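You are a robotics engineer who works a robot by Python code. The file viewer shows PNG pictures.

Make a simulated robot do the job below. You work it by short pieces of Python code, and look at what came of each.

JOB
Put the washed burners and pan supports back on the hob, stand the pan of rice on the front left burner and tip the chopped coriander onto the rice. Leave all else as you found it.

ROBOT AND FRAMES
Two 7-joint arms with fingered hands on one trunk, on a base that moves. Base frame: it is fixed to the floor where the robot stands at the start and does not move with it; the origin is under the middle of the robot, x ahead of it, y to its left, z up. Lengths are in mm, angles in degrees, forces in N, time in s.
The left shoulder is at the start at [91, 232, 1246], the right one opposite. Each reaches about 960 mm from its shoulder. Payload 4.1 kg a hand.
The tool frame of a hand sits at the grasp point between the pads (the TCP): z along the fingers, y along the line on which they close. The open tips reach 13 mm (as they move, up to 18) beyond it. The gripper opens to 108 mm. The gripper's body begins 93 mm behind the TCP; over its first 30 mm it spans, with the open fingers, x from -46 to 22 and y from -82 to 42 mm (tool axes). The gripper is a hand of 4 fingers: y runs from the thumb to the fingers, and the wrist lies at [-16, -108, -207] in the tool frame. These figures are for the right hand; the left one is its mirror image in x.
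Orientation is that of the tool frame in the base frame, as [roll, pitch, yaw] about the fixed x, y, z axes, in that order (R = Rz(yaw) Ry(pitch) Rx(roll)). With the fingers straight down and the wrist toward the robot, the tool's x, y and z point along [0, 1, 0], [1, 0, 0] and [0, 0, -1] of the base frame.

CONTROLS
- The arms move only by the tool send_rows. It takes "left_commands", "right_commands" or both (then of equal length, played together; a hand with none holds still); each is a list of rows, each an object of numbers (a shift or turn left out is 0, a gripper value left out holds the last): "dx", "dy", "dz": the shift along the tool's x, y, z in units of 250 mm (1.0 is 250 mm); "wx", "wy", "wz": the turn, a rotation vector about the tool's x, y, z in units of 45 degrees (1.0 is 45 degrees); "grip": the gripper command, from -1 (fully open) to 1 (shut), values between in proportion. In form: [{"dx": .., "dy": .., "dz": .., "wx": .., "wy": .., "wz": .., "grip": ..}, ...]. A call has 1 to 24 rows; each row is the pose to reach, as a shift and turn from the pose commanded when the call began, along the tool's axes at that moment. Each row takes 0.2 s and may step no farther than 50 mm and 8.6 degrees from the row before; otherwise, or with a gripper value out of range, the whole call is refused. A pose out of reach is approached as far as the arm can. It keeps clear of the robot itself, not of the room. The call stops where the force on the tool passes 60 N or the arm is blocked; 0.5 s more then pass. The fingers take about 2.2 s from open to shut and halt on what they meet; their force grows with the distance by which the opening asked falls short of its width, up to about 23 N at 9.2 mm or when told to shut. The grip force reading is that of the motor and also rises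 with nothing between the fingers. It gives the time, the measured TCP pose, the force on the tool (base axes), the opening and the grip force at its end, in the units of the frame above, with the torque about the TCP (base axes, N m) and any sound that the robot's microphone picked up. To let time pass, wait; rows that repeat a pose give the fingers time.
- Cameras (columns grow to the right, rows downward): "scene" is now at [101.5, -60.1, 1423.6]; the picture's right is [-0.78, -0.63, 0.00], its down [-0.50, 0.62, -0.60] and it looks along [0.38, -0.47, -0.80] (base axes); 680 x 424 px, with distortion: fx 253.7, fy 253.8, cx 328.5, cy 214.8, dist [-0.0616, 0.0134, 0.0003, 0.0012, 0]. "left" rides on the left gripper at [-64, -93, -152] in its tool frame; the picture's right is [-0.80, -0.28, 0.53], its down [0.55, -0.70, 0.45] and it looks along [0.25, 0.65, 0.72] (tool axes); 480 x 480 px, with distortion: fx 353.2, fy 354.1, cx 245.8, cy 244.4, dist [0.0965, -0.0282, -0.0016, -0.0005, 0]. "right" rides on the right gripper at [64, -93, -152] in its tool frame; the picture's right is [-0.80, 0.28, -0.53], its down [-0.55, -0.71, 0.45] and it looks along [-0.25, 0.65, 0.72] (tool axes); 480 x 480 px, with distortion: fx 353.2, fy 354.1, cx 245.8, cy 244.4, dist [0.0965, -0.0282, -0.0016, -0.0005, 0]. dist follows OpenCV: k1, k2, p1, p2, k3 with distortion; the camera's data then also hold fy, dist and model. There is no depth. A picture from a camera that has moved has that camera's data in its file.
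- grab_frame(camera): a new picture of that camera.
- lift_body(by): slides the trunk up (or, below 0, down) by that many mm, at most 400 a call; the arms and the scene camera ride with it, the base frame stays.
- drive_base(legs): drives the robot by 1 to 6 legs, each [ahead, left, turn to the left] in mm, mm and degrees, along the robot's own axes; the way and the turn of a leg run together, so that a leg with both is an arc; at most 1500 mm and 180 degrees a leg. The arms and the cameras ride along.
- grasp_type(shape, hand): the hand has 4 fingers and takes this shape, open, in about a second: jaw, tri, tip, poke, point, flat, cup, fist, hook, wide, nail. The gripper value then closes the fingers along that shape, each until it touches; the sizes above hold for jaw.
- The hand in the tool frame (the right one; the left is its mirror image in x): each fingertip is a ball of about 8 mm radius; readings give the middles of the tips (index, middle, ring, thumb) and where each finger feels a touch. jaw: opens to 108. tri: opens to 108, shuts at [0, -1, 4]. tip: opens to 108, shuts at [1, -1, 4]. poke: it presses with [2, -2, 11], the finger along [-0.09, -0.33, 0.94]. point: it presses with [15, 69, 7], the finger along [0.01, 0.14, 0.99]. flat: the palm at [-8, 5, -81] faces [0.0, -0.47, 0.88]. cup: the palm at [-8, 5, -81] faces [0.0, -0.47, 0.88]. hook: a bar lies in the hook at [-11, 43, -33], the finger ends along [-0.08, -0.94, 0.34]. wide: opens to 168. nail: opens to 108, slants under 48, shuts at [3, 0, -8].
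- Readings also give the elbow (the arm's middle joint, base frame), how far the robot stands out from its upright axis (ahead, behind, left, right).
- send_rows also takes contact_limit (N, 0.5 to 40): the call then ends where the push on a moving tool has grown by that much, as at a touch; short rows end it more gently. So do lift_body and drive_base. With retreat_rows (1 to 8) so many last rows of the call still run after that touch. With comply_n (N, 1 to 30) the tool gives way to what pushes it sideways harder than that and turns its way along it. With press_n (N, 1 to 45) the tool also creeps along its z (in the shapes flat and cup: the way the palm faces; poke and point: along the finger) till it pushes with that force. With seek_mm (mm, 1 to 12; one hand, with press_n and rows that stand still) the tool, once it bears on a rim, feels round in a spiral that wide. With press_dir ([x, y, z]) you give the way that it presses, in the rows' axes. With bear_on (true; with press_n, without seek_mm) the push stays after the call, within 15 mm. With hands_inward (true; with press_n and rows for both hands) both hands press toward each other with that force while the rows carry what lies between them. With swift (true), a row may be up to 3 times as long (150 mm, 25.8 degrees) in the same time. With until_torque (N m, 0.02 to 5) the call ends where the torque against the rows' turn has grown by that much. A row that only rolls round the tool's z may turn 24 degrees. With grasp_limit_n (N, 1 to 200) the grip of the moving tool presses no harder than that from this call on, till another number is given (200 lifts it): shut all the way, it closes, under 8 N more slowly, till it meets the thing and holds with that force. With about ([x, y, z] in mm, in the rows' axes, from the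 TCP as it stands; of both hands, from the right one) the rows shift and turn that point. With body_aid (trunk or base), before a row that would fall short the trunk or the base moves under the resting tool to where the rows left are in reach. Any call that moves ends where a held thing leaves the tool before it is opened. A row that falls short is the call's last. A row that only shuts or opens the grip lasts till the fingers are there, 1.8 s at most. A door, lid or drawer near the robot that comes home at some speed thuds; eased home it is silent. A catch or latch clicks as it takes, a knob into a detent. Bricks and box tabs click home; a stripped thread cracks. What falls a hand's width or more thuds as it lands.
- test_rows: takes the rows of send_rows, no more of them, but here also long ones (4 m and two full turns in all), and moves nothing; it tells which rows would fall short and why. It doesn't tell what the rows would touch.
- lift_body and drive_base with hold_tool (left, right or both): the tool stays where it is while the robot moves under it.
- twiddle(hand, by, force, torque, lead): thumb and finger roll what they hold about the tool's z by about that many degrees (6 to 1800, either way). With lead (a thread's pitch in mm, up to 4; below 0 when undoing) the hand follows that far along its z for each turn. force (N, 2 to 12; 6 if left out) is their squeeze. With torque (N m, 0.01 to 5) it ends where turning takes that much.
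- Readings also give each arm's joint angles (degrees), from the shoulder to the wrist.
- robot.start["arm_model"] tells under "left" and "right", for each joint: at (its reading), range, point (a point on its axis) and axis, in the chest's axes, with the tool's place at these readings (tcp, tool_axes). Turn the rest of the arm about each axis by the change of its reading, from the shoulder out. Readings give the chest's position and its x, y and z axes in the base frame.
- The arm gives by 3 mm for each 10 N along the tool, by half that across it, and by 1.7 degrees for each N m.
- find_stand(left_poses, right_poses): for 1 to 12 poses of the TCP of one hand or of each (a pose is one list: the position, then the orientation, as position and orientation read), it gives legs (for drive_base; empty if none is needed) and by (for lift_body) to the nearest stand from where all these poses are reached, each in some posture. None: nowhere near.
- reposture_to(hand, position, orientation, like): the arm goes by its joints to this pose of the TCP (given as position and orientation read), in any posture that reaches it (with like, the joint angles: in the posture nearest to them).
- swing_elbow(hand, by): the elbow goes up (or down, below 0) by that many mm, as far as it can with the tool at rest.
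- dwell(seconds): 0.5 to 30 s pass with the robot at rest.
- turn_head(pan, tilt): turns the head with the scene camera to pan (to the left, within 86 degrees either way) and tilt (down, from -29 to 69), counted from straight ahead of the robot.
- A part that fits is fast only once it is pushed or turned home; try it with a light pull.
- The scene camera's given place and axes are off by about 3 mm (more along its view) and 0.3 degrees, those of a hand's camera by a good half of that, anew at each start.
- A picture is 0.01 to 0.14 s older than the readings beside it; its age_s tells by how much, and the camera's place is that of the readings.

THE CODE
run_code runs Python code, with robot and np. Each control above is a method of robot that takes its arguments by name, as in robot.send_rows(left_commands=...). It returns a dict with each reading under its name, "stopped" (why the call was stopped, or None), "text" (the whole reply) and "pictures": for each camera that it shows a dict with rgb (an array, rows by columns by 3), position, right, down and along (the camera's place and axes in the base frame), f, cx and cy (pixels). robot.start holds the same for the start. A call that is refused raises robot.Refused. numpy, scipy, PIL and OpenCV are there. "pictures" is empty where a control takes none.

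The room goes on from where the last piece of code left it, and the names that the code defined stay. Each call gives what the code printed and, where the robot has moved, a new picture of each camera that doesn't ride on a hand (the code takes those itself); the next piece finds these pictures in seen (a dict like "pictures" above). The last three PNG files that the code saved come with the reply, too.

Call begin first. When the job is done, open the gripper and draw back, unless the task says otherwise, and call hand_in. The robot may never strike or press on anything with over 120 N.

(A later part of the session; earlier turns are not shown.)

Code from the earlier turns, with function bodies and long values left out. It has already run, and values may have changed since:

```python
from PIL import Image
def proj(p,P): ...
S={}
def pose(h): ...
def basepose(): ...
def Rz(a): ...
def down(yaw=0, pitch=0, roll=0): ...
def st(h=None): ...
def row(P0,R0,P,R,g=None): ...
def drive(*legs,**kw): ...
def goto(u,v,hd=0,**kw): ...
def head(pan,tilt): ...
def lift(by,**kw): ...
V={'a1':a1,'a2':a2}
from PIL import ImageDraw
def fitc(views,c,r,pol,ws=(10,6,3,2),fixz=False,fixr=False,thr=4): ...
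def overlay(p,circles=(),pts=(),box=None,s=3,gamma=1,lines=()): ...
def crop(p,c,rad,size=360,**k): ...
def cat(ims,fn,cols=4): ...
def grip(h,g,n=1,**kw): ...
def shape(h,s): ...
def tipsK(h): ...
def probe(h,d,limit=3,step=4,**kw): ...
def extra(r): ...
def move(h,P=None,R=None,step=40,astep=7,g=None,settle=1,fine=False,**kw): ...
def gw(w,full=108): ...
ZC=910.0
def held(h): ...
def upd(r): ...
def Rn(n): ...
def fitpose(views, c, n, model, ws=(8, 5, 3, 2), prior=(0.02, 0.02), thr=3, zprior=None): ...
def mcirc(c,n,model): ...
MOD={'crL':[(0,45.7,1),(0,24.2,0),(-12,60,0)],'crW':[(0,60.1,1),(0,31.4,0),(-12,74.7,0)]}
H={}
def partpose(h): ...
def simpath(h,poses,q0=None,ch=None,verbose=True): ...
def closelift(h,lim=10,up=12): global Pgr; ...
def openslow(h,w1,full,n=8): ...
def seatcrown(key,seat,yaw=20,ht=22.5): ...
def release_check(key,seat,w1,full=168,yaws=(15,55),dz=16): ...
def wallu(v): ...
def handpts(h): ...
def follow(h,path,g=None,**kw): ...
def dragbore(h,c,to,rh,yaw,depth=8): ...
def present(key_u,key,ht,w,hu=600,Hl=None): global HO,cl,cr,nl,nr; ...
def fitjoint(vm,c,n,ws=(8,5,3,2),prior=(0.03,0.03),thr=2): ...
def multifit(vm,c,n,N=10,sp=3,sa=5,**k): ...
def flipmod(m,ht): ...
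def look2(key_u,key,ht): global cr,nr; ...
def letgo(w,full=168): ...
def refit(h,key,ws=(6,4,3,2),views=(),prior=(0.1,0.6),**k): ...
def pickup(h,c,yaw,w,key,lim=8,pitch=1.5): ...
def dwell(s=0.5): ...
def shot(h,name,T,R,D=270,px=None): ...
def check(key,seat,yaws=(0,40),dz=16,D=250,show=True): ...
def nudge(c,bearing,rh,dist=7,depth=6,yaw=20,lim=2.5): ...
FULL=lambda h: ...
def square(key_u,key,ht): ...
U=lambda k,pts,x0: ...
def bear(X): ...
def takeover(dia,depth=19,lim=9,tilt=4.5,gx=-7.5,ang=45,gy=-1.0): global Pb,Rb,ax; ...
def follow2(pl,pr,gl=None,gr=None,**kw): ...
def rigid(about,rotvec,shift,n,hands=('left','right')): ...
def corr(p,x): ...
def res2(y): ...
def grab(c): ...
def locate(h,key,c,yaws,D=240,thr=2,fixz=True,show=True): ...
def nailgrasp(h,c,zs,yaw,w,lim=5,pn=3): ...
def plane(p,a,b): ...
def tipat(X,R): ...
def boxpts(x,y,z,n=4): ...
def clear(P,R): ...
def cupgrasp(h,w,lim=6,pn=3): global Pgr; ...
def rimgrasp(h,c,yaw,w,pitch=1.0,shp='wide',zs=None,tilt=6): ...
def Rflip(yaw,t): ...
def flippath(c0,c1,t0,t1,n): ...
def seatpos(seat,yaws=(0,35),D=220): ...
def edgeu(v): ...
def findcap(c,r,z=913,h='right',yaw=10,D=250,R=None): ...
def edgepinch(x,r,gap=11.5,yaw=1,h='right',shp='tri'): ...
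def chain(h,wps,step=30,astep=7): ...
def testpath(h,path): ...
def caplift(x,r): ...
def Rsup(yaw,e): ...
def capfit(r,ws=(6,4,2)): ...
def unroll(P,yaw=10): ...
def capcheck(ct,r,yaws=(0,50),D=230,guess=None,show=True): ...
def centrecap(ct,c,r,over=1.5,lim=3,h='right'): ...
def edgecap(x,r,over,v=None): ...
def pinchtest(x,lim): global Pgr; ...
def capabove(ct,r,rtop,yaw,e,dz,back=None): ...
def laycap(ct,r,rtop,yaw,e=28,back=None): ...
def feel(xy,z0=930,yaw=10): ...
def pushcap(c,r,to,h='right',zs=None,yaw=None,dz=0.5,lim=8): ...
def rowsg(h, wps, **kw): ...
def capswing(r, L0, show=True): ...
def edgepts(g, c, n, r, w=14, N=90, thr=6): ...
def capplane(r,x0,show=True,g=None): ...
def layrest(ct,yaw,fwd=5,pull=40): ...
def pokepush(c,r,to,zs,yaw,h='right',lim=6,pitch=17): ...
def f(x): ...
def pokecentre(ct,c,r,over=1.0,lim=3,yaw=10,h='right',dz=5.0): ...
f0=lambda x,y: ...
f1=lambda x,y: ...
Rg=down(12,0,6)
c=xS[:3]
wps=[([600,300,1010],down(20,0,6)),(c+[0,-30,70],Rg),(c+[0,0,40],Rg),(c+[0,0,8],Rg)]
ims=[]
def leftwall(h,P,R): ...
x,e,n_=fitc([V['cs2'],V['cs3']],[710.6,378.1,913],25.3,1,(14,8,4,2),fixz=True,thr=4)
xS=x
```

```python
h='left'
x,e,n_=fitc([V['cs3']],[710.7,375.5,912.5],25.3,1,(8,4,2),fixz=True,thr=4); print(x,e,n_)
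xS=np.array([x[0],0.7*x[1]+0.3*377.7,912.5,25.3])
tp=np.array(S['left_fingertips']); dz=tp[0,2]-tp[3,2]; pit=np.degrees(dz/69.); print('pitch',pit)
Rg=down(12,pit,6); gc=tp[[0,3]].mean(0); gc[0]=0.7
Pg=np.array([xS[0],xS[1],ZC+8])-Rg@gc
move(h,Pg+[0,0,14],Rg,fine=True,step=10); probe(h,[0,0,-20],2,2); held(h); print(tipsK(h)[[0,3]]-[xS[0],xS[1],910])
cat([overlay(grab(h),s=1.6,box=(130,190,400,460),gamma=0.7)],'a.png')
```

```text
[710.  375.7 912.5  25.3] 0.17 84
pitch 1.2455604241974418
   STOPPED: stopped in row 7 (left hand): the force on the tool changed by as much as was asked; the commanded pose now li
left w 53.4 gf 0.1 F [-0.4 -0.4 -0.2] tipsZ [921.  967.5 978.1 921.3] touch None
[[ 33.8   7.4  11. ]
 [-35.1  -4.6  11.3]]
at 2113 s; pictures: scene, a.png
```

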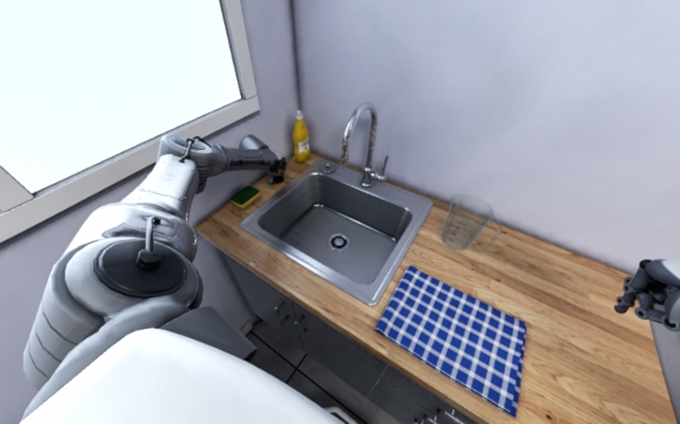

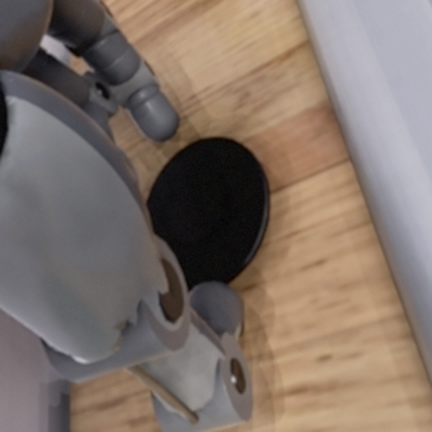

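```python
def press(h,n,rows=4,g=None,**kw):
    r=upd(robot.send_rows(**{h+'_commands':[dict(dx=0) if g is None else dict(grip=g)]*rows},press_n=n,**kw)); extra(r); return r
press(h,3,5); held(h)
press(h,3,3,gw(49),grasp_limit_n=12); press(h,3,4); held(h)
press(h,3,3,1,grasp_limit_n=5); held(h)
press(h,3,3); held(h); print(S['left_fingertips'])
Pgr=pose(h); g0=grab(h)
r_=move(h,Pgr[0]+[0,0,9],step=4); held(h); dwell(2); held(h)
cat([overlay(g0,s=1.6,box=(130,190,400,460),gamma=0.7),overlay(grab(h),s=1.6,box=(130,190,400,460),gamma=0.7)],'a.png')
```

```text
left w 53.3 gf 0.1 F [-0.8  0.1  3.3] tipsZ [920.4 967.  977.6 920.9] touch [None, None, None, [-2.7, -34.3, 3.9]]
left w 43.6 gf 0.8 F [0.7 0.4 1. ] tipsZ [919.8 964.3 975.1 920.3] touch [[-1.0, 25.4, -3.0], None, None, [-0.3, -25.6, -4.3]]
left w 40.5 gf 5.5 F [-0.9  0.4  3.5] tipsZ [921.6 974.6 984.2 921.4] touch [[-0.4, 24.9, -0.3], None, None, [-1.2, -25.1, -0.7]]
left w 40.5 gf 4.9 F [-0.2  0.2  2.8] tipsZ [921.6 975.9 984.9 921.4] touch [[-1.3, 24.7, -0.7], None, None, [-0.6, -25.1, -1.5]]
[[-1.3, 27.6, -8.2], [10.0, -3.0, -62.3], [26.6, -5.3, -69.5], [1.2, -29.2, -9.0]]
left w 40.6 gf 5.0 F [ 0.1 -1.1 -0.5] tipsZ [929.1 983.5 992.4 928.7] touch [[-1.3, 24.2, -0.1], None, None, [-1.5, -24.8, -0.9]]
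left w 40.6 gf 5.1 F [ 0.5  1.1 -0.9] tipsZ [930.1 984.5 993.4 929.7] touch [[-1.7, 24.8, 0.2], None, None, [-1.4, -25.1, -0.9]]
at 2121 s; pictures: scene, a.png
```

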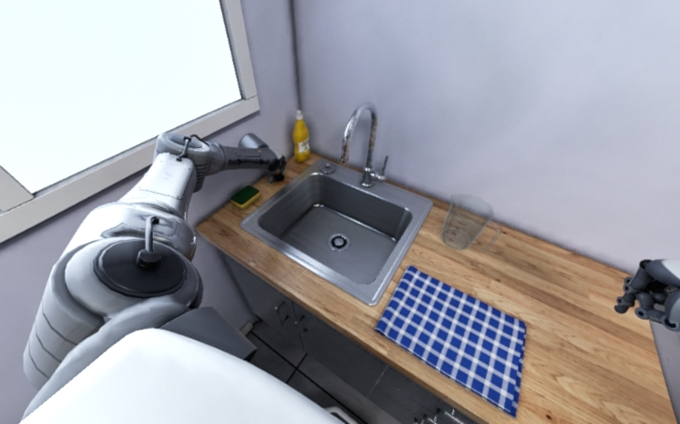

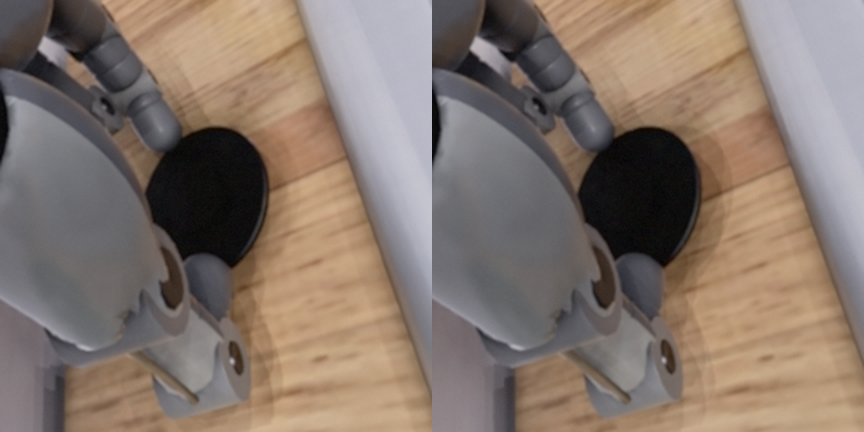

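```python
P,R=pose(h); H[h]=(Pgr[1].T@(np.array([xS[0],xS[1],912.5])-Pgr[0]),Pgr[1].T@np.array([0,0,1.]))
z0=Pgr[0][2]
wps=[([P[0]-15,P[1]-8,z0+48],R),([470,355,z0+48],R)]
simpath(h,wps); path=chain(h,wps,20,7)
if testpath(h,path):
    r_=follow(h,path+path[-1:]); held(h); st(h)
    if not r_['stopped']:
        r_=drive([-110,0,0],hold_tool='left'); held(h); st()
        wps=[([420,320,z0+30],R),([415,250,z0+16],down(8,1.2,3)),([420,0,z0+16],down(0,1.2,3))]
        simpath(h,wps); print(testpath(h,chain(h,wps,25,7)))
```

```text
left min margin 62 bad 0 [51, 74, -81, 64, 72, -24, 31] elb [289, 238, 1307]
   left min margin 47 bad 0 [0, 99, -51, 97, 10, -13, 91] elb [105, 289, 1385]
left w 40.4 gf 4.4 F [ 0.1  0.2 -1.2] tipsZ [ 969.9 1024.3 1033.2  969.5] touch [[-0.8, 24.7, 0.5], None, None, [-1.5, -25.0, -1.4]]
left P [472.3 354.9 961.3] z [-0.0, 0.12, -0.99] y [0.98, 0.21, 0.02] F [ 0.1  0.2 -1.2] w 40.4 gf 4.4 q [-4, 98, -47, 98, 12, -13, 88] elb [100, 284, 1384]
left w 39.5 gf 4.6 F [0.5 0.6 0.1] tipsZ [ 967.8 1022.6 1031.6  967.3] touch [[0.6, 25.3, 0.0], None, None, [-0.7, -25.2, 0.2]]
left P [469.6 356.7 959.7] z [-0.0, 0.11, -0.99] y [0.98, 0.21, 0.02] F [0.5 0.6 0.1] w 39.5 gf 4.6 q [32, 89, -72, 88, 42, -20, 60] elb [72, 278, 1346]
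right P [ 467.6 -606.2 1151.9] z [-0.01, -0.0, -1.0] y [0.9, 0.43, -0.01] F [-0.1  0.4  0.5] w 0.0 gf 0.0 q [52, 84, -55, 135, 60, -56, 48] elb [145, -925, 1369]
base [ -91.4 -335.9    0.3] chest z 1352.8 out [632.0, 289.0, 733.0, 660.0] t 2127.6
   left min margin 47 bad 0 [17, 91, -61, 97, 23, -23, 77] elb [33, 288, 1344]
   left min margin 40 bad 0 [13, 89, -58, 104, 17, -25, 80] elb [27, 288, 1327]
   left min margin 19 bad 0 [21, 70, -61, 125, 10, -60, 78] elb [90, 251, 1219]
True
at 2128 s; pictures: scene
```

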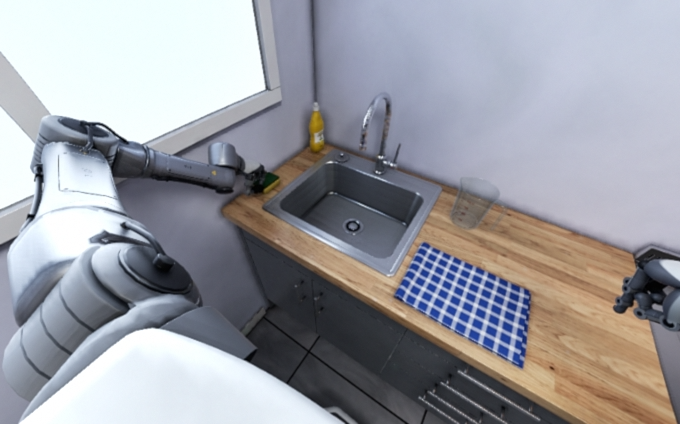

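```python
path=chain(h,wps,30,7); r_=follow(h,path+path[-1:]); held(h); st(h)
if not r_['stopped']:
    probe(h,[0,0,-20],2.5,3); held(h)
cat([overlay(grab(h),s=1.6,box=(130,190,400,460),gamma=0.7)],'a.png')
```

```text
left w 38.9 gf 4.9 F [ 0.3 -0.6 -0.7] tipsZ [936.5 991.8 999.8 937. ] touch [[-0.8, 25.7, 0.8], None, None, [0.2, -24.3, -0.4]]
left P [422.   -1.1 929.1] z [0.02, 0.05, -1.0] y [1.0, -0.0, 0.02] F [ 0.3 -0.6 -0.7] w 38.9 gf 4.9 q [23, 72, -64, 126, 10, -59, 80] elb [97, 250, 1233]
   STOPPED: stopped in row 6 (left hand): the force on the tool changed by as much as was asked; the commanded pose now li
left w 38.9 gf 5.4 F [-0.4 -0.2  0.3] tipsZ [925.  980.3 988.3 925.5] touch [[-1.1, 25.2, -0.1], None, None, [-0.7, -23.6, 0.6]]
at 2133 s; pictures: scene, a.png
```

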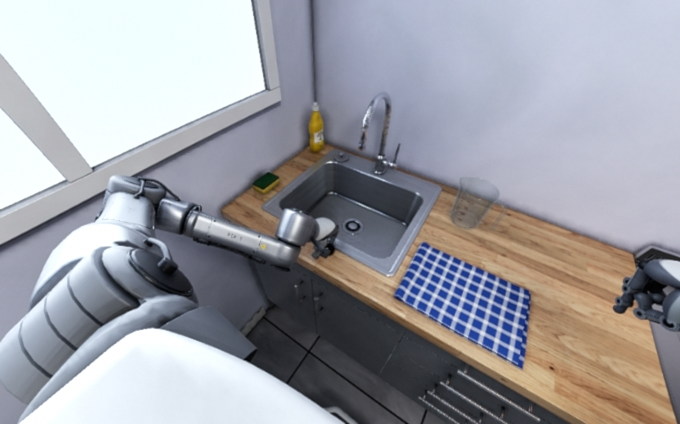

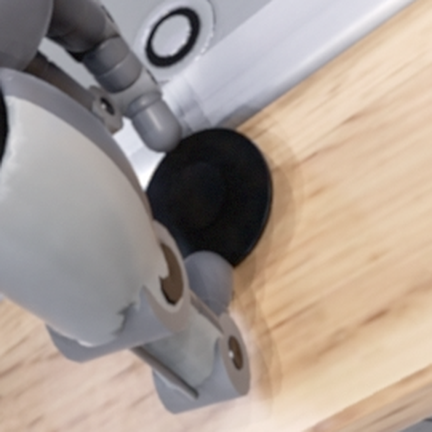

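```python
P,R=pose(h); r_=move(h,[P[0]+5,P[1],z0+28],R,step=8); held(h)
if not r_['stopped']:
    r_=drive([0,-715,0]); held(h); st()
    if not r_['stopped']:
        move(h,[450,-715,z0+12],down(0,1.2,1),step=12); probe(h,[0,0,-20],2.5,2.5); held(h)
        openslow(h,56,108,7); held(h); move(h,pose(h)[0]+[0,0,50],step=12); dwell()
        g=grab(h); x,e,n_=fitc([g],[450,-715,912.5],25.3,1,(14,8,4,2),fixz=True,thr=4); print(x,e,n_); xS=x
        cat([overlay(g,s=1.6,box=(130,190,400,460),gamma=0.7,circles=[x])],'a.png')
head(0,48)
```

```text
left w 38.9 gf 4.9 F [ 0.1  0.6 -0.5] tipsZ [ 947.5 1002.8 1010.8  948. ] touch [[-1.8, 25.4, 0.0], None, None, [0.0, -24.2, -0.5]]
left w 38.9 gf 5.1 F [ 0.1  0.5 -0.7] tipsZ [ 947.2 1002.5 1010.5  947.7] touch [[-1.3, 26.3, 0.0], None, None, [-0.4, -24.5, 0.0]]
left P [ 427.6 -716.3  939.8] z [0.02, 0.05, -1.0] y [1.0, -0.0, 0.02] F [ 0.1  0.5 -0.7] w 38.9 gf 5.1 q [24, 72, -64, 127, 12, -60, 80] elb [101, -461, 1239]
right P [  471.8 -1321.9  1153.4] z [-0.01, 0.0, -1.0] y [0.9, 0.43, -0.01] F [ 0.4  0.2 -0.8] w 0.0 gf 0.0 q [52, 84, -55, 135, 60, -56, 48] elb [150, -1641, 1372]
base [  -88.6 -1046.3     0.3] chest z 1352.2 out [615.0, 289.0, 660.0, 660.0] t 2138.4
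   STOPPED: stopped in row 7 (left hand): the force on the tool changed by as much as was asked; the commanded pose now li
left w 39.0 gf 4.7 F [-0.1 -0.4 -0.7] tipsZ [921.6 976.6 984.1 923. ] touch [[-1.2, 25.9, -0.5], None, None, [0.1, -23.6, 0.1]]
left w 55.4 gf 0.1 F [ 1.1 -0.6  3.1] tipsZ [920.2 966.1 976.  919.4] touch [None, None, None, [-1.8, -33.7, 4.1]]
[ 452.5 -717.3  912.5   25.4] 0.16 88
at 2147 s; pictures: scene, a.png
```

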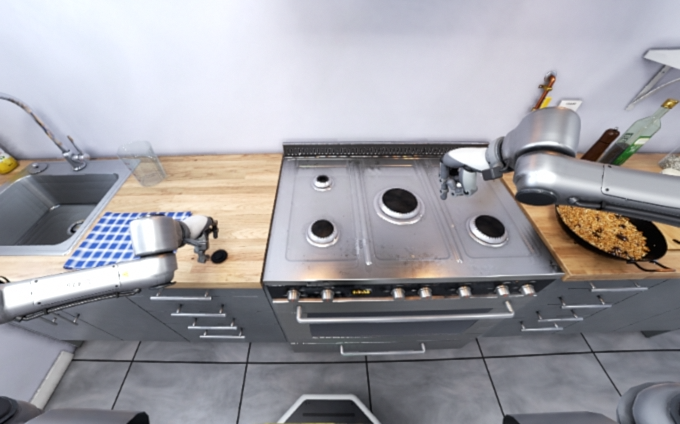

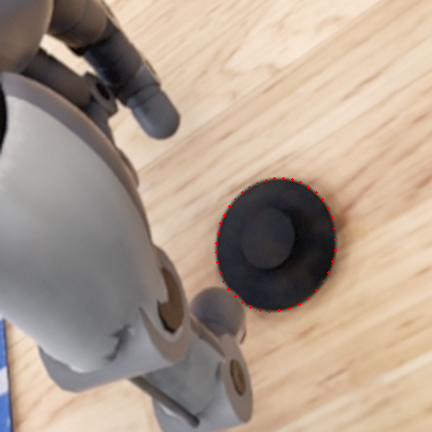

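```python
b=basepose()
move('left',[b[0]+560,b[1]+290,1180],down(-25)); shape('left','jaw'); grip('left',gw(90),2,grasp_limit_n=200)
goto(-200,-600); st(); shape('right','tri'); grip('right',gw(66),2,grasp_limit_n=200)
xS=findcap(xS,25.3,D=240)
pushcap(xS,25.3,(edgeu(-715)+25.3-11,-715))
xS=findcap([edgeu(-715)+14,-715],25.3,D=230); print('overhang',edgeu(xS[1])-xS[0]+25.3)
cat([crop(V['cap'],xS[:3],60,500,circles=[xS],lines=[[[edgeu(v),v,910] for v in (-850,-600)]])],'a.png')
```

```text
left P [ 362.  -314.  1181.4] z [0.0, -0.0, -1.0] y [0.91, -0.42, 0.0] F [ 0.1 -0.4  0.6] w 92.4 gf 0.0 q [55, 88, -55, 134, 66, -54, 44] elb [23, -13, 1395]
right P [ 360.7 -881.8 1151.8] z [-0.01, 0.0, -1.0] y [0.9, 0.43, -0.0] F [-0.   0.8 -0.3] w 0.0 gf 0.1 q [51, 84, -55, 135, 60, -56, 48] elb [41, -1198, 1372]
base [-203.  -607.3    0.3] chest z 1354.0 out [644.0, 289.0, 667.0, 663.0] t 2154.1
cap [ 452.5 -716.9  913.    25.5] 0.13 90
   STOPPED: stopped in row 8 (right hand): the force on the tool changed by as much as was asked; the commanded pose now l
finger z [919.7 920.3]
right w 67.3 gf 0.2 F [-0.1 -0.6 -0.8] tipsZ [920.1 921.2 987.5 927.5] touch None
cap [ 382.3 -714.7  913.    25.5] 0.15 90
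overhang 11.894979202664661
at 2172 s; pictures: scene, a.png
```

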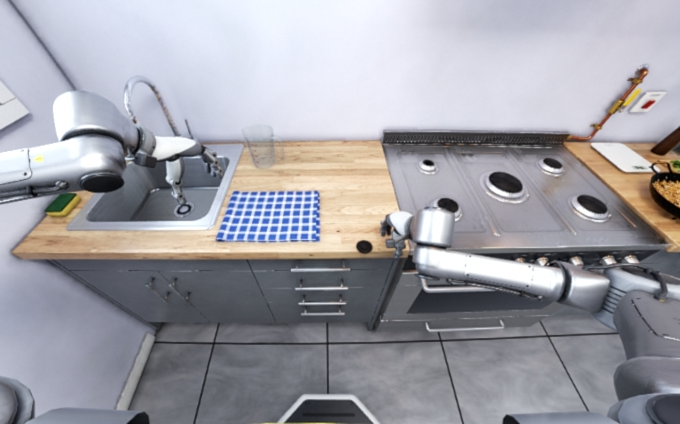

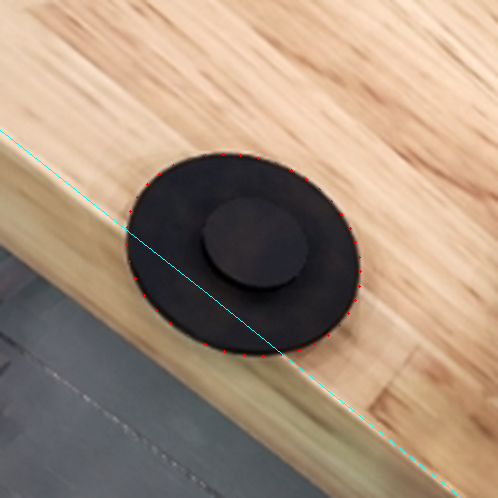

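```python
pushcap(xS,25.3,(edgeu(xS[1])+25.3-17.3,xS[1]))
xS=findcap([edgeu(xS[1])+8,xS[1]],25.3,D=230); ov=edgeu(xS[1])-xS[0]+25.3; print('overhang',ov)
cat([crop(V['cap'],xS[:3],60,400,circles=[xS],lines=[[[edgeu(v),v,910] for v in (-850,-600)]])],'b.png')
if 16<ov<21:
    r_=edgepinch(xS,25.3,gap=10.0)
    cat([overlay(grab('right'),s=2,box=(100,200,320,420),gamma=0.6),crop(grab('scene'),xS[:3],80,440,circles=[xS])],'a.png')
```

```text
STOPPED: stopped in row 7 (right hand): the force on the tool changed by as much as was asked; the commanded pose now l
finger z [917.7 918.8]
right w 67.6 gf 0.1 F [-0.  -0.4  0.6] tipsZ [917.9 918.9 985.3 925.6] touch [[14.3, 43.9, 13.6], None, None, None]
cap [ 380.2 -713.9  913.    25.7] 0.15 90
overhang 14.056748159861503
at 2182 s; pictures: scene, b.png
```

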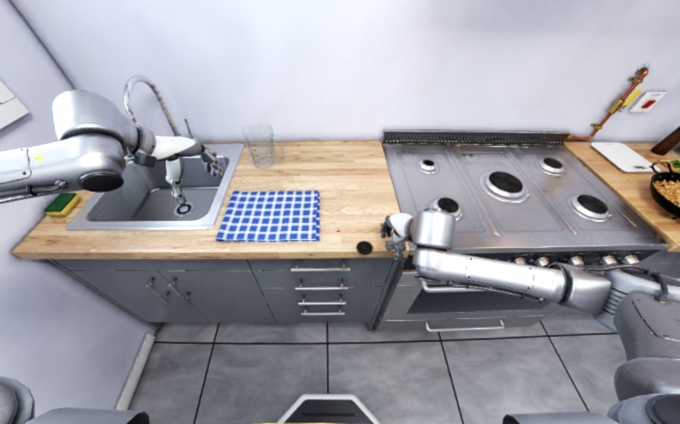

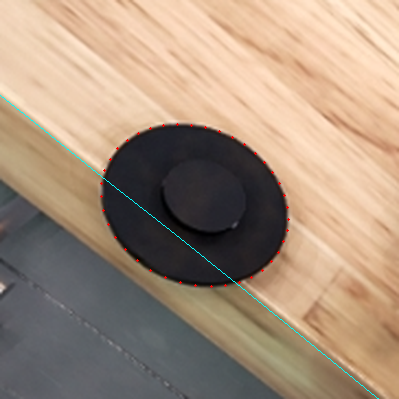

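```python
pushcap(xS,25.3,(edgeu(xS[1])+25.3-18.3,xS[1]),dz=1.3)
xS=findcap([edgeu(xS[1])+8,xS[1]],25.3,D=230); ov=edgeu(xS[1])-xS[0]+25.3; print('overhang',ov)
cat([crop(V['cap'],xS[:3],60,400,circles=[xS],lines=[[[edgeu(v),v,910] for v in (-850,-600)]])],'b.png')
if 16.5<ov<22:
    r_=edgepinch(xS,25.3,gap=10.0)
    cat([overlay(grab('right'),s=2,box=(100,200,320,420),gamma=0.6),crop(grab('scene'),xS[:3],80,440,circles=[xS])],'a.png')
```

```text
STOPPED: stopped in row 7 (right hand): the force on the tool changed by as much as was asked; the commanded pose now l
finger z [919.1 920.1]
right w 67.3 gf 0.1 F [ 0.6  0.3 -0.5] tipsZ [922.8 923.8 990.  930.3] touch None
cap [ 378.1 -715.8  913.    25.6] 0.16 90
overhang 16.15574102865087
at 2192 s; pictures: scene, b.png
```

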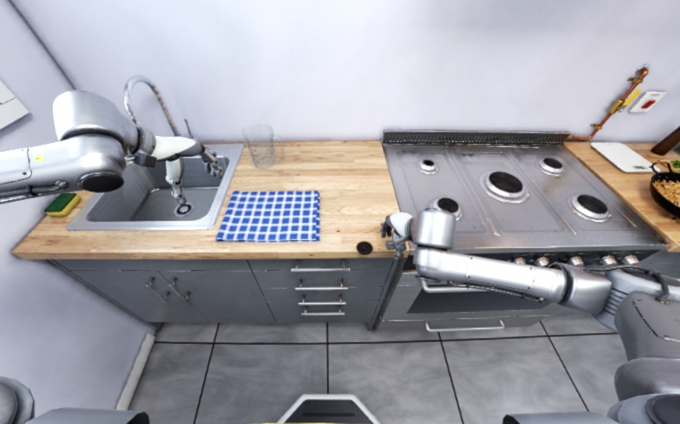

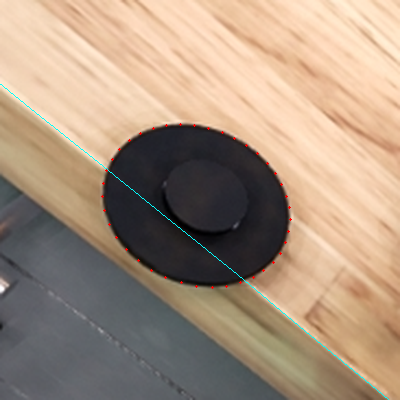

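```python
pushcap(xS,25.3,(edgeu(xS[1])+25.3-19.8,xS[1]),dz=0.3)
xS=findcap([edgeu(xS[1])+7,xS[1]],25.3,D=230); ov=edgeu(xS[1])-xS[0]+25.3; print('overhang',ov)
cat([crop(V['cap'],xS[:3],60,400,circles=[xS],lines=[[[edgeu(v),v,910] for v in (-850,-600)]])],'b.png')
if 16.5<ov<23:
    r_=edgepinch(xS,25.3,gap=10.0)
    cat([overlay(grab('right'),s=2,box=(100,200,320,420),gamma=0.6),crop(grab('scene'),xS[:3],80,440,circles=[xS])],'a.png')
```

```text
STOPPED: stopped in row 7 (right hand): the force on the tool changed by as much as was asked; the commanded pose now l
finger z [918. 919.]
right w 65.9 gf 0.1 F [1.  0.9 2.2] tipsZ [918.8 919.2 985.3 925.6] touch [None, [-13.3, 40.4, 12.4], None, None]
cap [ 377.3 -714.6  913.    25.8] 0.14 90
overhang 16.89515515003085
right P [ 310.3 -714.8  912.1] z [1.0, 0.03, 0.0] y [-0.0, -0.0, 1.0] F [ 0.6 -1.2  0.2] w 31.0 gf 0.1 q [18, 25, -77, 65, -105, -96, 140] elb [7, -978, 1016]
   STOPPED: stopped in row 9 (right hand): the force on the tool changed by as much as was asked; the commanded pose now l
tips rel [[ -9.9   8.3  27.4]
 [-10.1  -9.1  25.9]
 [-74.2 -27.6  -4.4]
 [-10.2  -0.8 -19.3]]
right w 28.3 gf 0.1 F [-2.4  0.   0.2] tipsZ [937.4 935.9 905.6 890.7] touch [None, None, None, [2.3, -27.2, 13.5]]
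at 2211 s; pictures: scene, b.png, a.png
```

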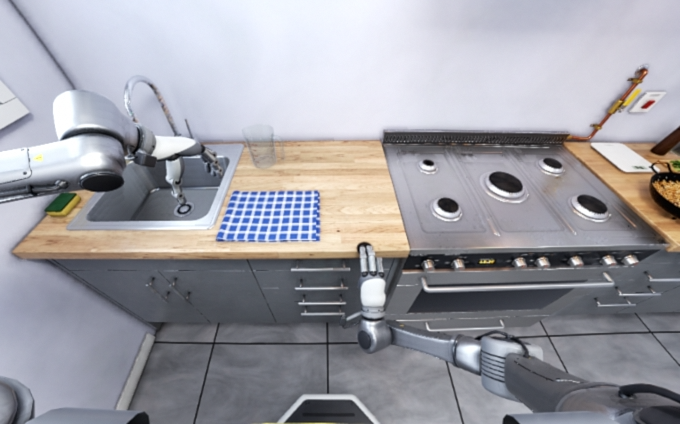

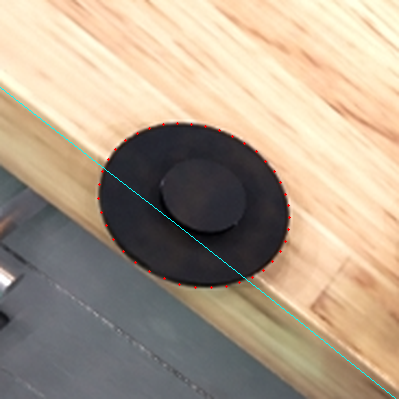

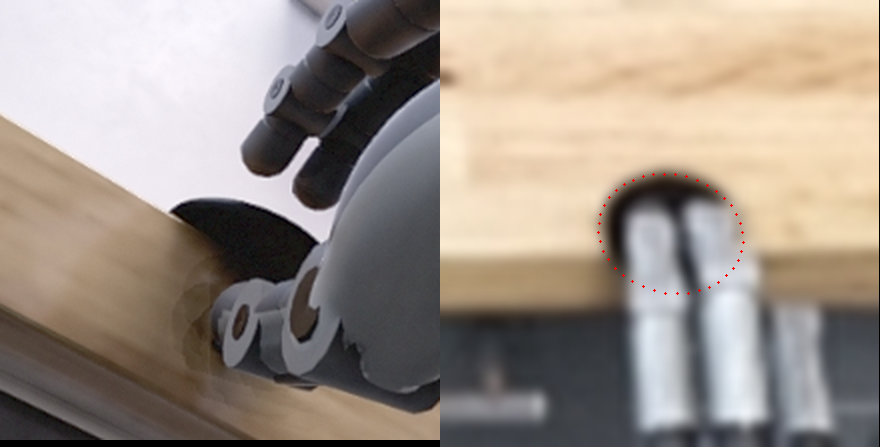

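```python
P,R=pose('right'); print(P)
move('right',[P[0]-0.9,P[1],913.2],R,settle=2); held('right')
grip('right',gw(14),3,grasp_limit_n=20); held('right'); print(tipsK('right')-[edgeu(xS[1]),xS[1],910])
ok=pinchtest(xS,10); print(ok)
```

```text
[ 354.3 -715.   913.4]
right w 31.2 gf 0.0 F [-0.2 -0.  -1. ] tipsZ [937.6 936.1 905.8 890.7] touch None
right w 14.1 gf 0.1 F [-0.7  0.5  0.3] tipsZ [928.5 928.8 905.8 897.5] touch None
[[-10.6   9.2  18.5]
 [-10.3 -10.1  18.8]
 [-74.3 -27.8  -4.2]
 [-10.6  -1.4 -12.5]]
right w 0.7 gf 10.3 F [ 0.7  0.8 -0.1] tipsZ [922.6 922.7 906.  905.6] touch [[9.7, 3.9, 4.5], [-8.6, 4.4, 5.4], None, [1.3, -1.7, 3.8]]
[-0.2 -0.3 -0.7] 0.1 9.7 [[10.5, 3.3, 3.5], [-8.8, 2.5, 5.5], None, [1.0, -2.7, 4.4]]
[ 0.1 -0.  -0.5] 0.1 10.2 [[10.2, 2.5, 3.8], [-8.9, 3.1, 5.4], None, [0.9, -2.9, 4.5]]
True
at 2219 s; pictures: scene, a.png
```

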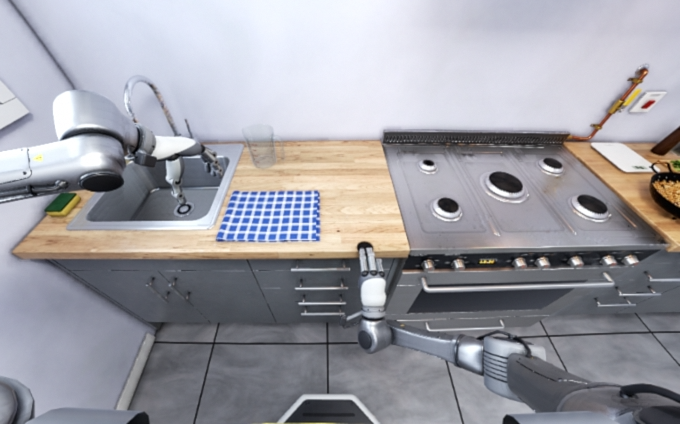

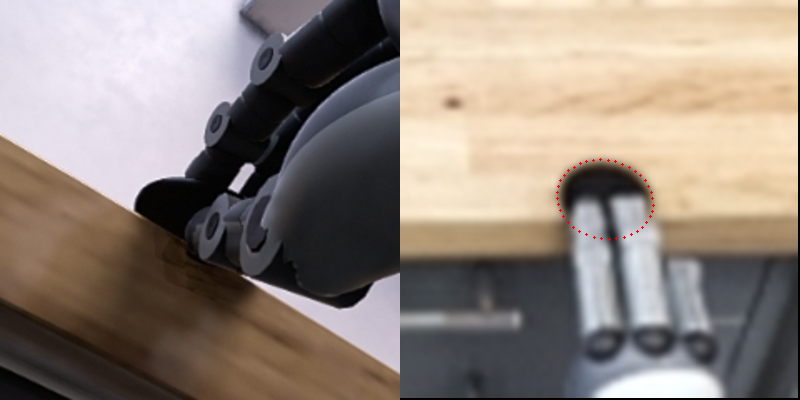

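```python
ok=caplift(xS,25.3); print(ok)
dwell(0.6); g=grab('right'); c,n=partpose('right')
cat([overlay(g,s=3,box=(120,240,300,400),circles=[(*c,25.3,Rn(n))],gamma=0.6)],'b.png'); print(MOD['crS'])
```

```text
cap centre in tool [ 0.3 -1.5 23. ]
right w 0.1 gf 9.6 F [-0.2  0.2  0. ] tipsZ [ 977.5  977.3 1026.8  966.1] touch [[10.3, 2.7, 4.0], [-9.3, 2.8, 5.2], None, [1.1, -3.2, 3.9]]
right w 0.1 gf 10.4 F [ 0.4 -0.5 -0.1] tipsZ [ 968.1  968.5 1029.4  979.4] touch [[9.5, 2.9, 3.4], [-8.4, 3.0, 4.4], None, [1.4, -1.9, 4.1]]
right P [ 510.4 -709.3  976.6] z [0.71, 0.07, -0.7] y [-0.7, -0.05, -0.71] F [ 0.4 -0.5 -0.1] w 0.1 gf 10.4 q [95, 32, -124, 71, -65, 42, 42] elb [272, -900, 1412]
True
[(0, 22.5, 1), (0, 12.3, 0), (-12.4, 36.9, 0)]
at 2230 s; pictures: scene, b.png
```

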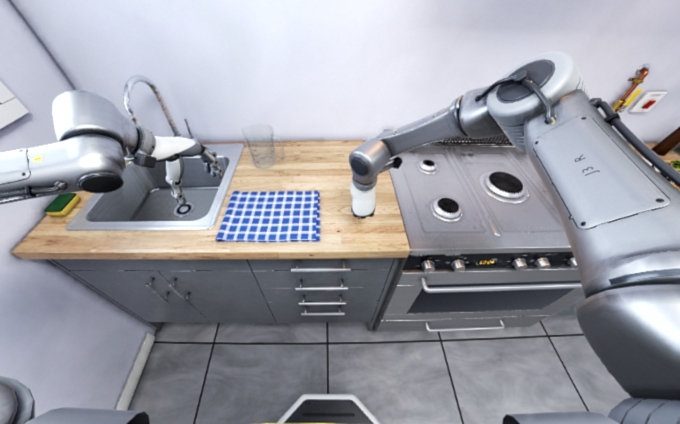

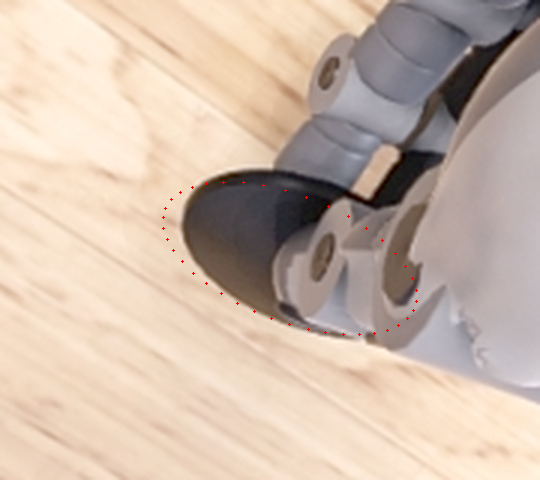

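```python
H['right']=(np.array([-1.2,-1.0,22.0]),np.array([0,-1.,0]))
move('right',[520,-790,1020],Rsup(8,35),step=25)
goto(-30,-790); st(); held('right')
ctS=np.array([807.8,-1023.1,916.3]); yw=8
wps=[capabove(ctS,25.3,22.5,yw,28,50,back=8),capabove(ctS,25.3,22.5,yw,28,6,back=8)]
if testpath('right',chain('right',wps,30,7)):
    move('right',*wps[0],step=25,fine=True); dwell(0.6); held('right'); g=grab('right')
    c,n=fitpose([g],ctS,[0,0,1],MOD['crS'],ws=(8,5,3,2),thr=3,prior=(0.01,20),zprior=20)
    cp,n_=partpose('right')
    cat([overlay(g,s=2.6,box=(90,190,320,410),circles=mcirc(c,[0,0,1],MOD['crS'])+[(*cp,25.3,Rn(n_))],gamma=0.7)],'a.png'); st('right')
```

```text
left P [ 533.6 -495.1 1180.7] z [0.0, -0.0, -1.0] y [0.91, -0.42, 0.0] F [-0.4  0.5  0. ] w 92.4 gf 0.2 q [55, 88, -55, 135, 66, -54, 44] elb [191, -191, 1397]
right P [ 691.1 -973.6 1022.5] z [0.81, 0.1, -0.58] y [-0.57, -0.08, -0.82] F [ 0.2  0.7 -0.4] w 0.7 gf 9.6 q [99, 44, -127, 83, -78, 34, 46] elb [418, -1155, 1459]
base [ -25.5 -789.8    0.4] chest z 1351.6 out [739.0, 289.0, 670.0, 445.0] t 2233.8
right w 0.7 gf 9.6 F [ 0.2  0.7 -0.4] tipsZ [1014.3 1013.2 1066.4 1026.8] touch [[8.4, 2.7, 3.9], [-9.6, 3.6, 6.0], None, [0.7, -2.2, 3.6]]
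right w 0.7 gf 10.1 F [-0.2 -0.2 -1.5] tipsZ [ 982.1  981.2 1027.2  995.7] touch [[10.0, 2.9, 3.5], [-9.1, 2.9, 6.4], None, [0.6, -2.2, 3.8]]
   fit [  806.7 -1022.1   916.3] n [0.0, 0.0, 1.0] med 0.24 in 129 / 156
right P [  785.  -1027.4   990.5] z [0.87, 0.12, -0.47] y [-0.47, -0.06, -0.88] F [-0.2 -0.2 -1.5] w 0.7 gf 10.1 q [87, 44, -119, 63, -73, 30, 27] elb [422, -1172, 1382]
at 2237 s; pictures: scene, a.png
```

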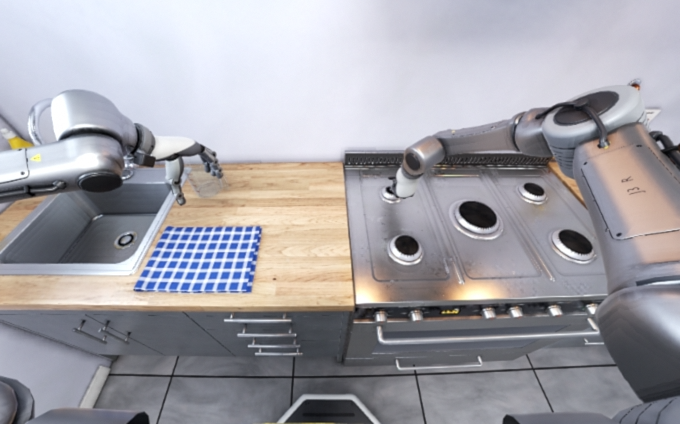

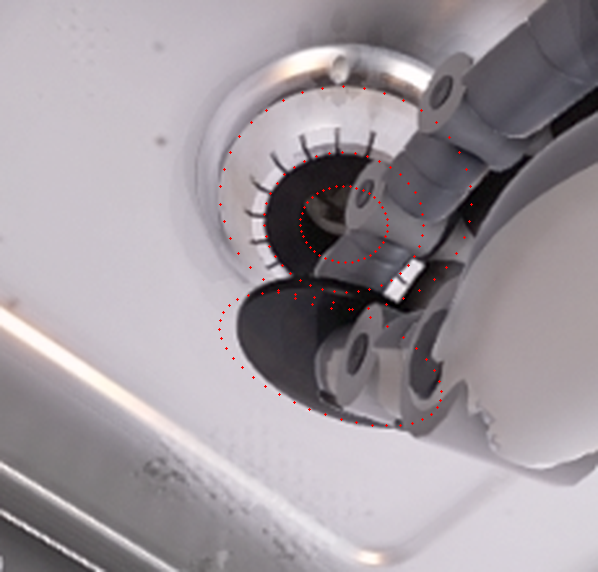

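```python
H['right']=(np.array([-3.5,-1.0,21.0]),np.array([0,-1.,0])); ctS=np.array([807.0,-1022.4,916.3])
P,R=capabove(ctS,25.3,22.5,yw,28,12,back=7); move('right',P,R,step=8,fine=True)
d=Rz(yw)@[1.,0,0]
probe('right',[0,0,-26.],3,2); held('right'); print('balls above top',tipsK('right')[:2,2]-ctS[2], tipsK('right')[:2,:2]-ctS[:2])
cat([overlay(grab('right'),s=2.6,box=(90,190,320,410),gamma=0.7)],'a.png')
```

```text
STOPPED: stopped in row 10 (right hand): the force on the tool changed by as much as was asked; the commanded pose now 
right w 0.9 gf 9.9 F [0.4 0.5 0.8] tipsZ [928.2 927.3 973.3 942.8] touch [[9.2, 3.4, 3.5], [-8.7, 3.6, 3.4], None, [1.7, -3.2, 3.9]]
balls above top [11.9 11. ] [[-20.7 -17.4]
 [-23.4   0.6]]
at 2242 s; pictures: scene, a.png
```

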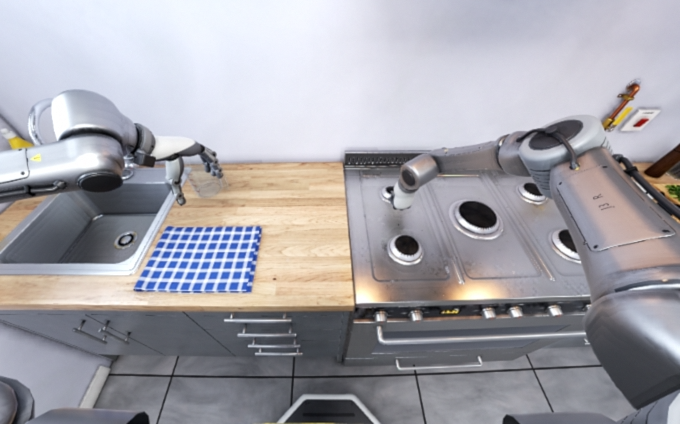

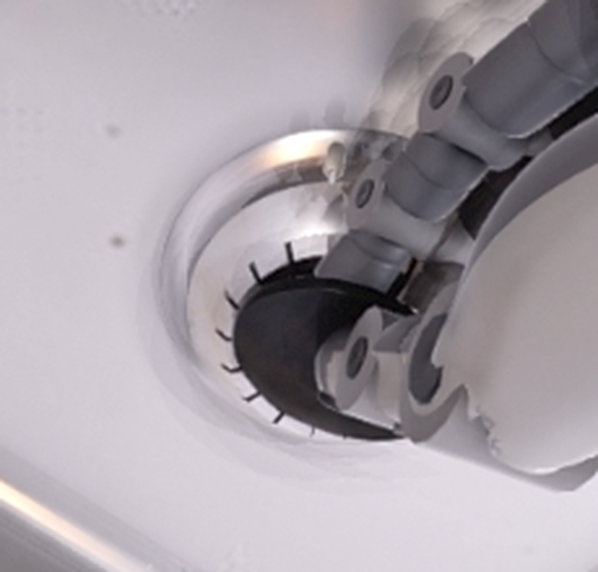

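```python
P,R=pose('right'); up=-R[:,1]; ims=[]
rows=[row(P,R,P+up*(k*1.1+0.5),R,gw(1+1.8*k)) for k in range(1,6)]
r_=upd(robot.send_rows(right_commands=rows+rows[-1:],grasp_limit_n=20)); extra(r_); held('right')
ims.append(overlay(grab('right'),s=2,box=(90,190,320,410),gamma=0.7))
P=pose('right')[0]
follow('right',[(P-d*s+[0,0,0.5],R) for s in np.arange(2,25,2.)],contact_limit=6); held('right'); dwell(0.5)
ims.append(overlay(grab('right'),s=2,box=(90,190,320,410),gamma=0.7)); cat(ims,'a.png')
```

```text
right w 10.2 gf 0.0 F [-0.4 -0.3 -0.4] tipsZ [930.  929.6 978.8 951.7] touch None
right w 10.0 gf 0.0 F [-0.3  1.1  0. ] tipsZ [929.6 928.9 976.9 951.4] touch None
at 2247 s; pictures: scene, a.png
```

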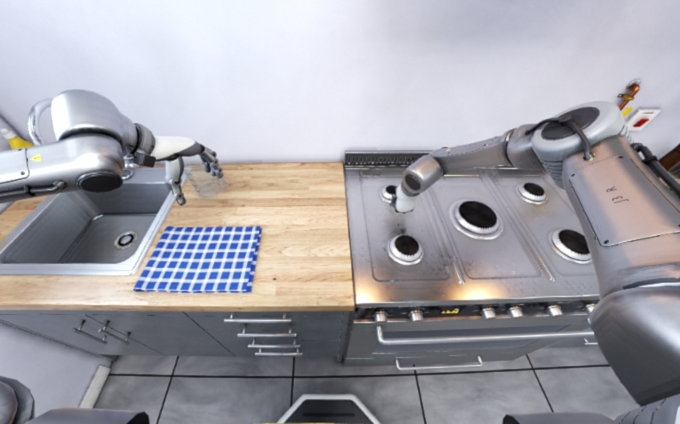

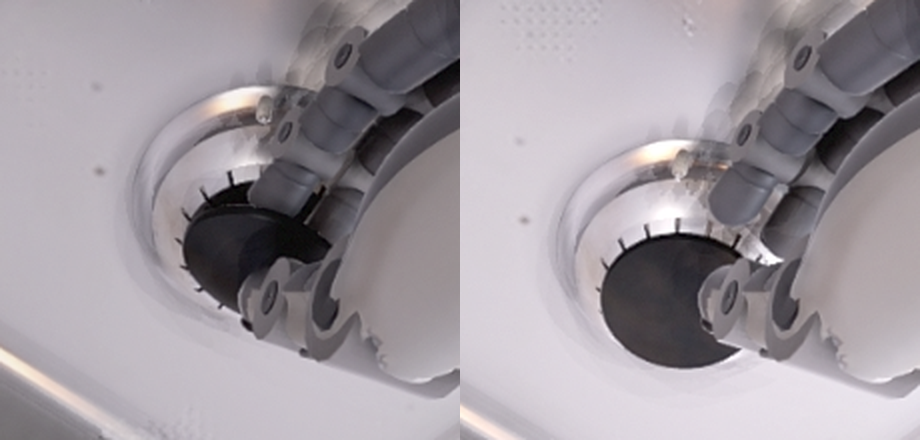

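```python
move('right',pose('right')[0]-d*10+[0,0,80],step=15)
goto(-150,-790)
unroll(np.array([560,-1040,1060.]))
lift(-50); goto(20,-790)
c,n=capcheck(ctS,25.3,yaws=(-15,40),D=220); st('right')
```

```text
right P [  561.  -1038.7  1060. ] z [0.26, 0.04, -0.97] y [0.95, 0.17, 0.26] F [-0.  -0.1  1.2] w 10.0 gf 0.1 q [73, 68, -100, 108, 11, -39, 98] elb [194, -1314, 1368]
   mfit [  808.1 -1022.9   917.8] [-0.05, -0.01, 0.999] 159 178
   mfit [  808.1 -1022.9   917.8] [-0.05, -0.009, 0.999] 158 178
offset [ 1.1 -0.5  1.5] tilt 2.9 bearing -169.0
right P [  831.6 -1090.8   950.7] z [-0.0, 0.0, -1.0] y [0.76, 0.65, -0.0] F [0.7 0.3 0.1] w 10.0 gf 0.0 q [75, 50, -91, 62, 115, -34, -25] elb [440, -1216, 1295]
at 2266 s; pictures: scene, a.png
```

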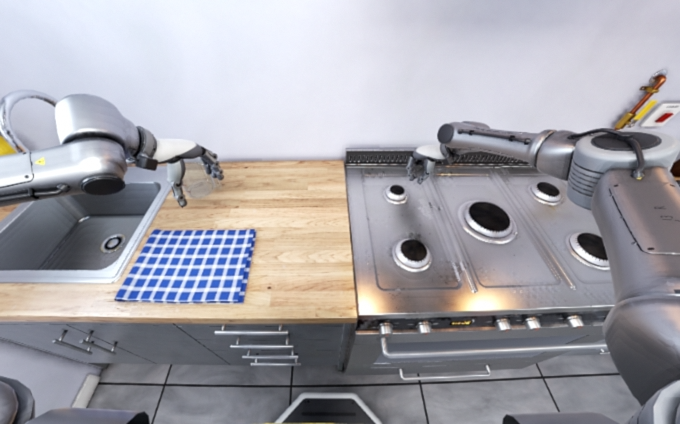

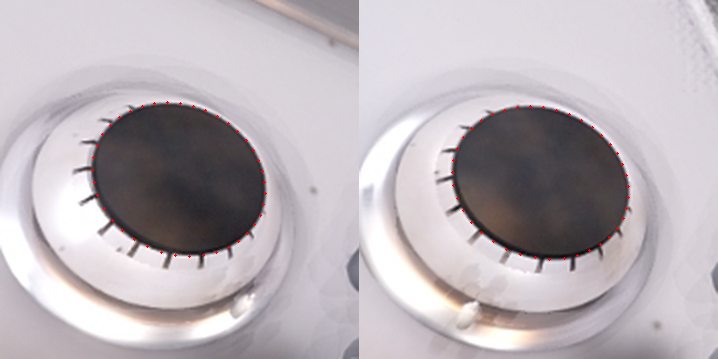

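```python
vs=[V['t0'],V['t1']]
x2,e,n_=fitc(vs,[ctS[0],ctS[1],904.5],36.9,0,(4,3,2),fixz=True,thr=3); print('crown rim',x2,e,n_)
for b in (0,120,240):
    print(b,feel(c[:2]+15*np.array([np.cos(np.radians(b)),np.sin(np.radians(b))]),z0=932))
c,n=capcheck(ctS,25.3,yaws=(-15,40),D=220)
```

```text
crown rim [  807.9 -1022.1   904.5    37. ] 0.31 140
   STOPPED: stopped in row 10 (right hand): the force on the tool changed by as much as was asked; the commanded pose now 
0 (np.float64(929.5), np.float64(929.3))
   STOPPED: stopped in row 11 (right hand): the force on the tool changed by as much as was asked; the commanded pose now 
120 (np.float64(929.6), np.float64(929.8))
   STOPPED: stopped in row 9 (right hand): the force on the tool changed by as much as was asked; the commanded pose now l
240 (np.float64(930.0), np.float64(930.5))
   mfit [  808.8 -1023.    918.5] [-0.046, 0.0, 0.999] 168 180
   mfit [  808.8 -1023.    918.5] [-0.047, 0.001, 0.999] 168 180
offset [ 1.8 -0.6  2.2] tilt 2.7 bearing 180.0
at 2296 s; pictures: scene, a.png
```

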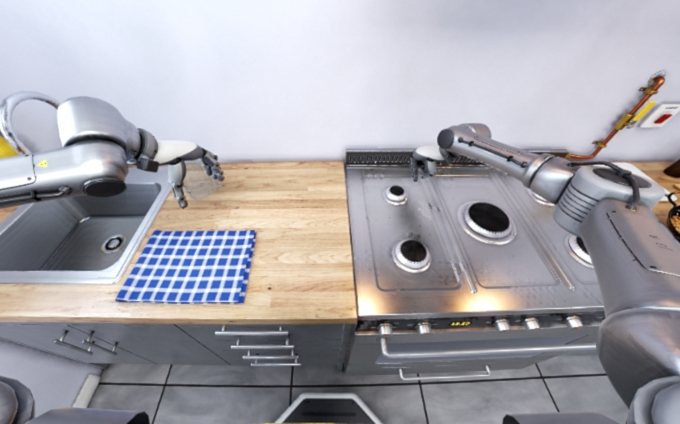

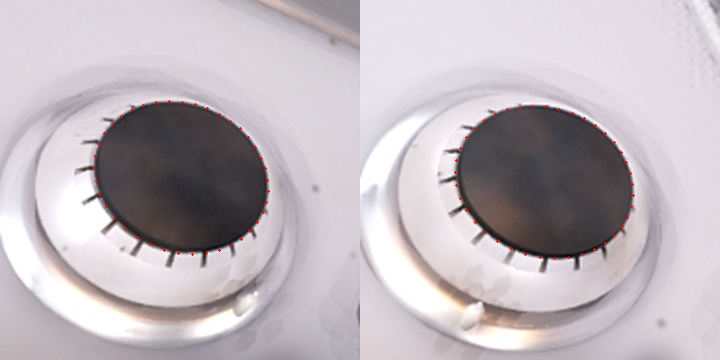

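```python
b=basepose()
move('right',[b[0]+560,b[1]-290,1150],down(25)); lift(60)
goto(-20,-1300); head(0,50); dwell(); V['hob_s']=grab('scene'); st()
def rect(p,u0,u1,v0,v1,z,s=1.0,gamma=1,grid=100):
    import cv2
    us=np.arange(u1,u0,-1/s); vs_=np.arange(v1,v0,-1/s); U,W=np.meshgrid(us,vs_,indexing='ij')
    X=np.stack([U.ravel(),W.ravel(),np.full(U.size,z)],1); uv=proj(p,X).astype(np.float32)
    front=((X-p['position'])@p['along'])/np.linalg.norm(X-p['position'],axis=1)>0.35; uv[~front]=-10
    a=cv2.remap(p['rgb'],uv[:,0].reshape(U.shape),uv[:,1].reshape(U.shape),cv2.INTER_CUBIC)
    if gamma!=1: a=(255*(a/255.)**gamma).astype(np.uint8)
    im=Image.fromarray(a); d=ImageDraw.Draw(im)
    if grid:
        for u in np.arange(np.ceil(u0/grid)*grid,u1,grid): y=(u1-u)*s; d.line([0,y,10,y],fill=(255,0,0)); d.text((12,y-5),str(int(u)),fill=(255,0,0))
        for v in np.arange(np.ceil(v0/grid)*grid,v1,grid): x=(v1-v)*s; d.line([x,0,x,10],fill=(255,0,0)); d.text((x-12,11),str(int(v)),fill=(255,0,0))
    return im
print(V['hob_s'].keys())
rect(V['hob_s'],330,1020,-1800,-800,896,1.4).save('a.png')
```

```text
left P [  540.7 -1005.3  1189.6] z [0.0, -0.0, -1.0] y [0.91, -0.42, 0.0] F [-0.5 -0.4 -0.3] w 92.4 gf 0.1 q [54, 88, -57, 134, 64, -53, 45] elb [202, -704, 1417]
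right P [  539.3 -1592.1  1211.3] z [0.0, 0.0, -1.0] y [0.9, 0.43, 0.0] F [ 0.5  0.  -0.1] w 0.1 gf 0.1 q [66, 91, -68, 135, 67, -50, 46] elb [196, -1890, 1451]
base [  -23.  -1301.5     0.4] chest z 1372.9 out [644.0, 289.0, 669.0, 670.0] t 2304.7
dict_keys(['position', 'right', 'down', 'along', 'f', 'cx', 'cy', 'fy', 'dist', 'model', 'age_s', 'rgb'])
at 2305 s; pictures: scene, a.png
```

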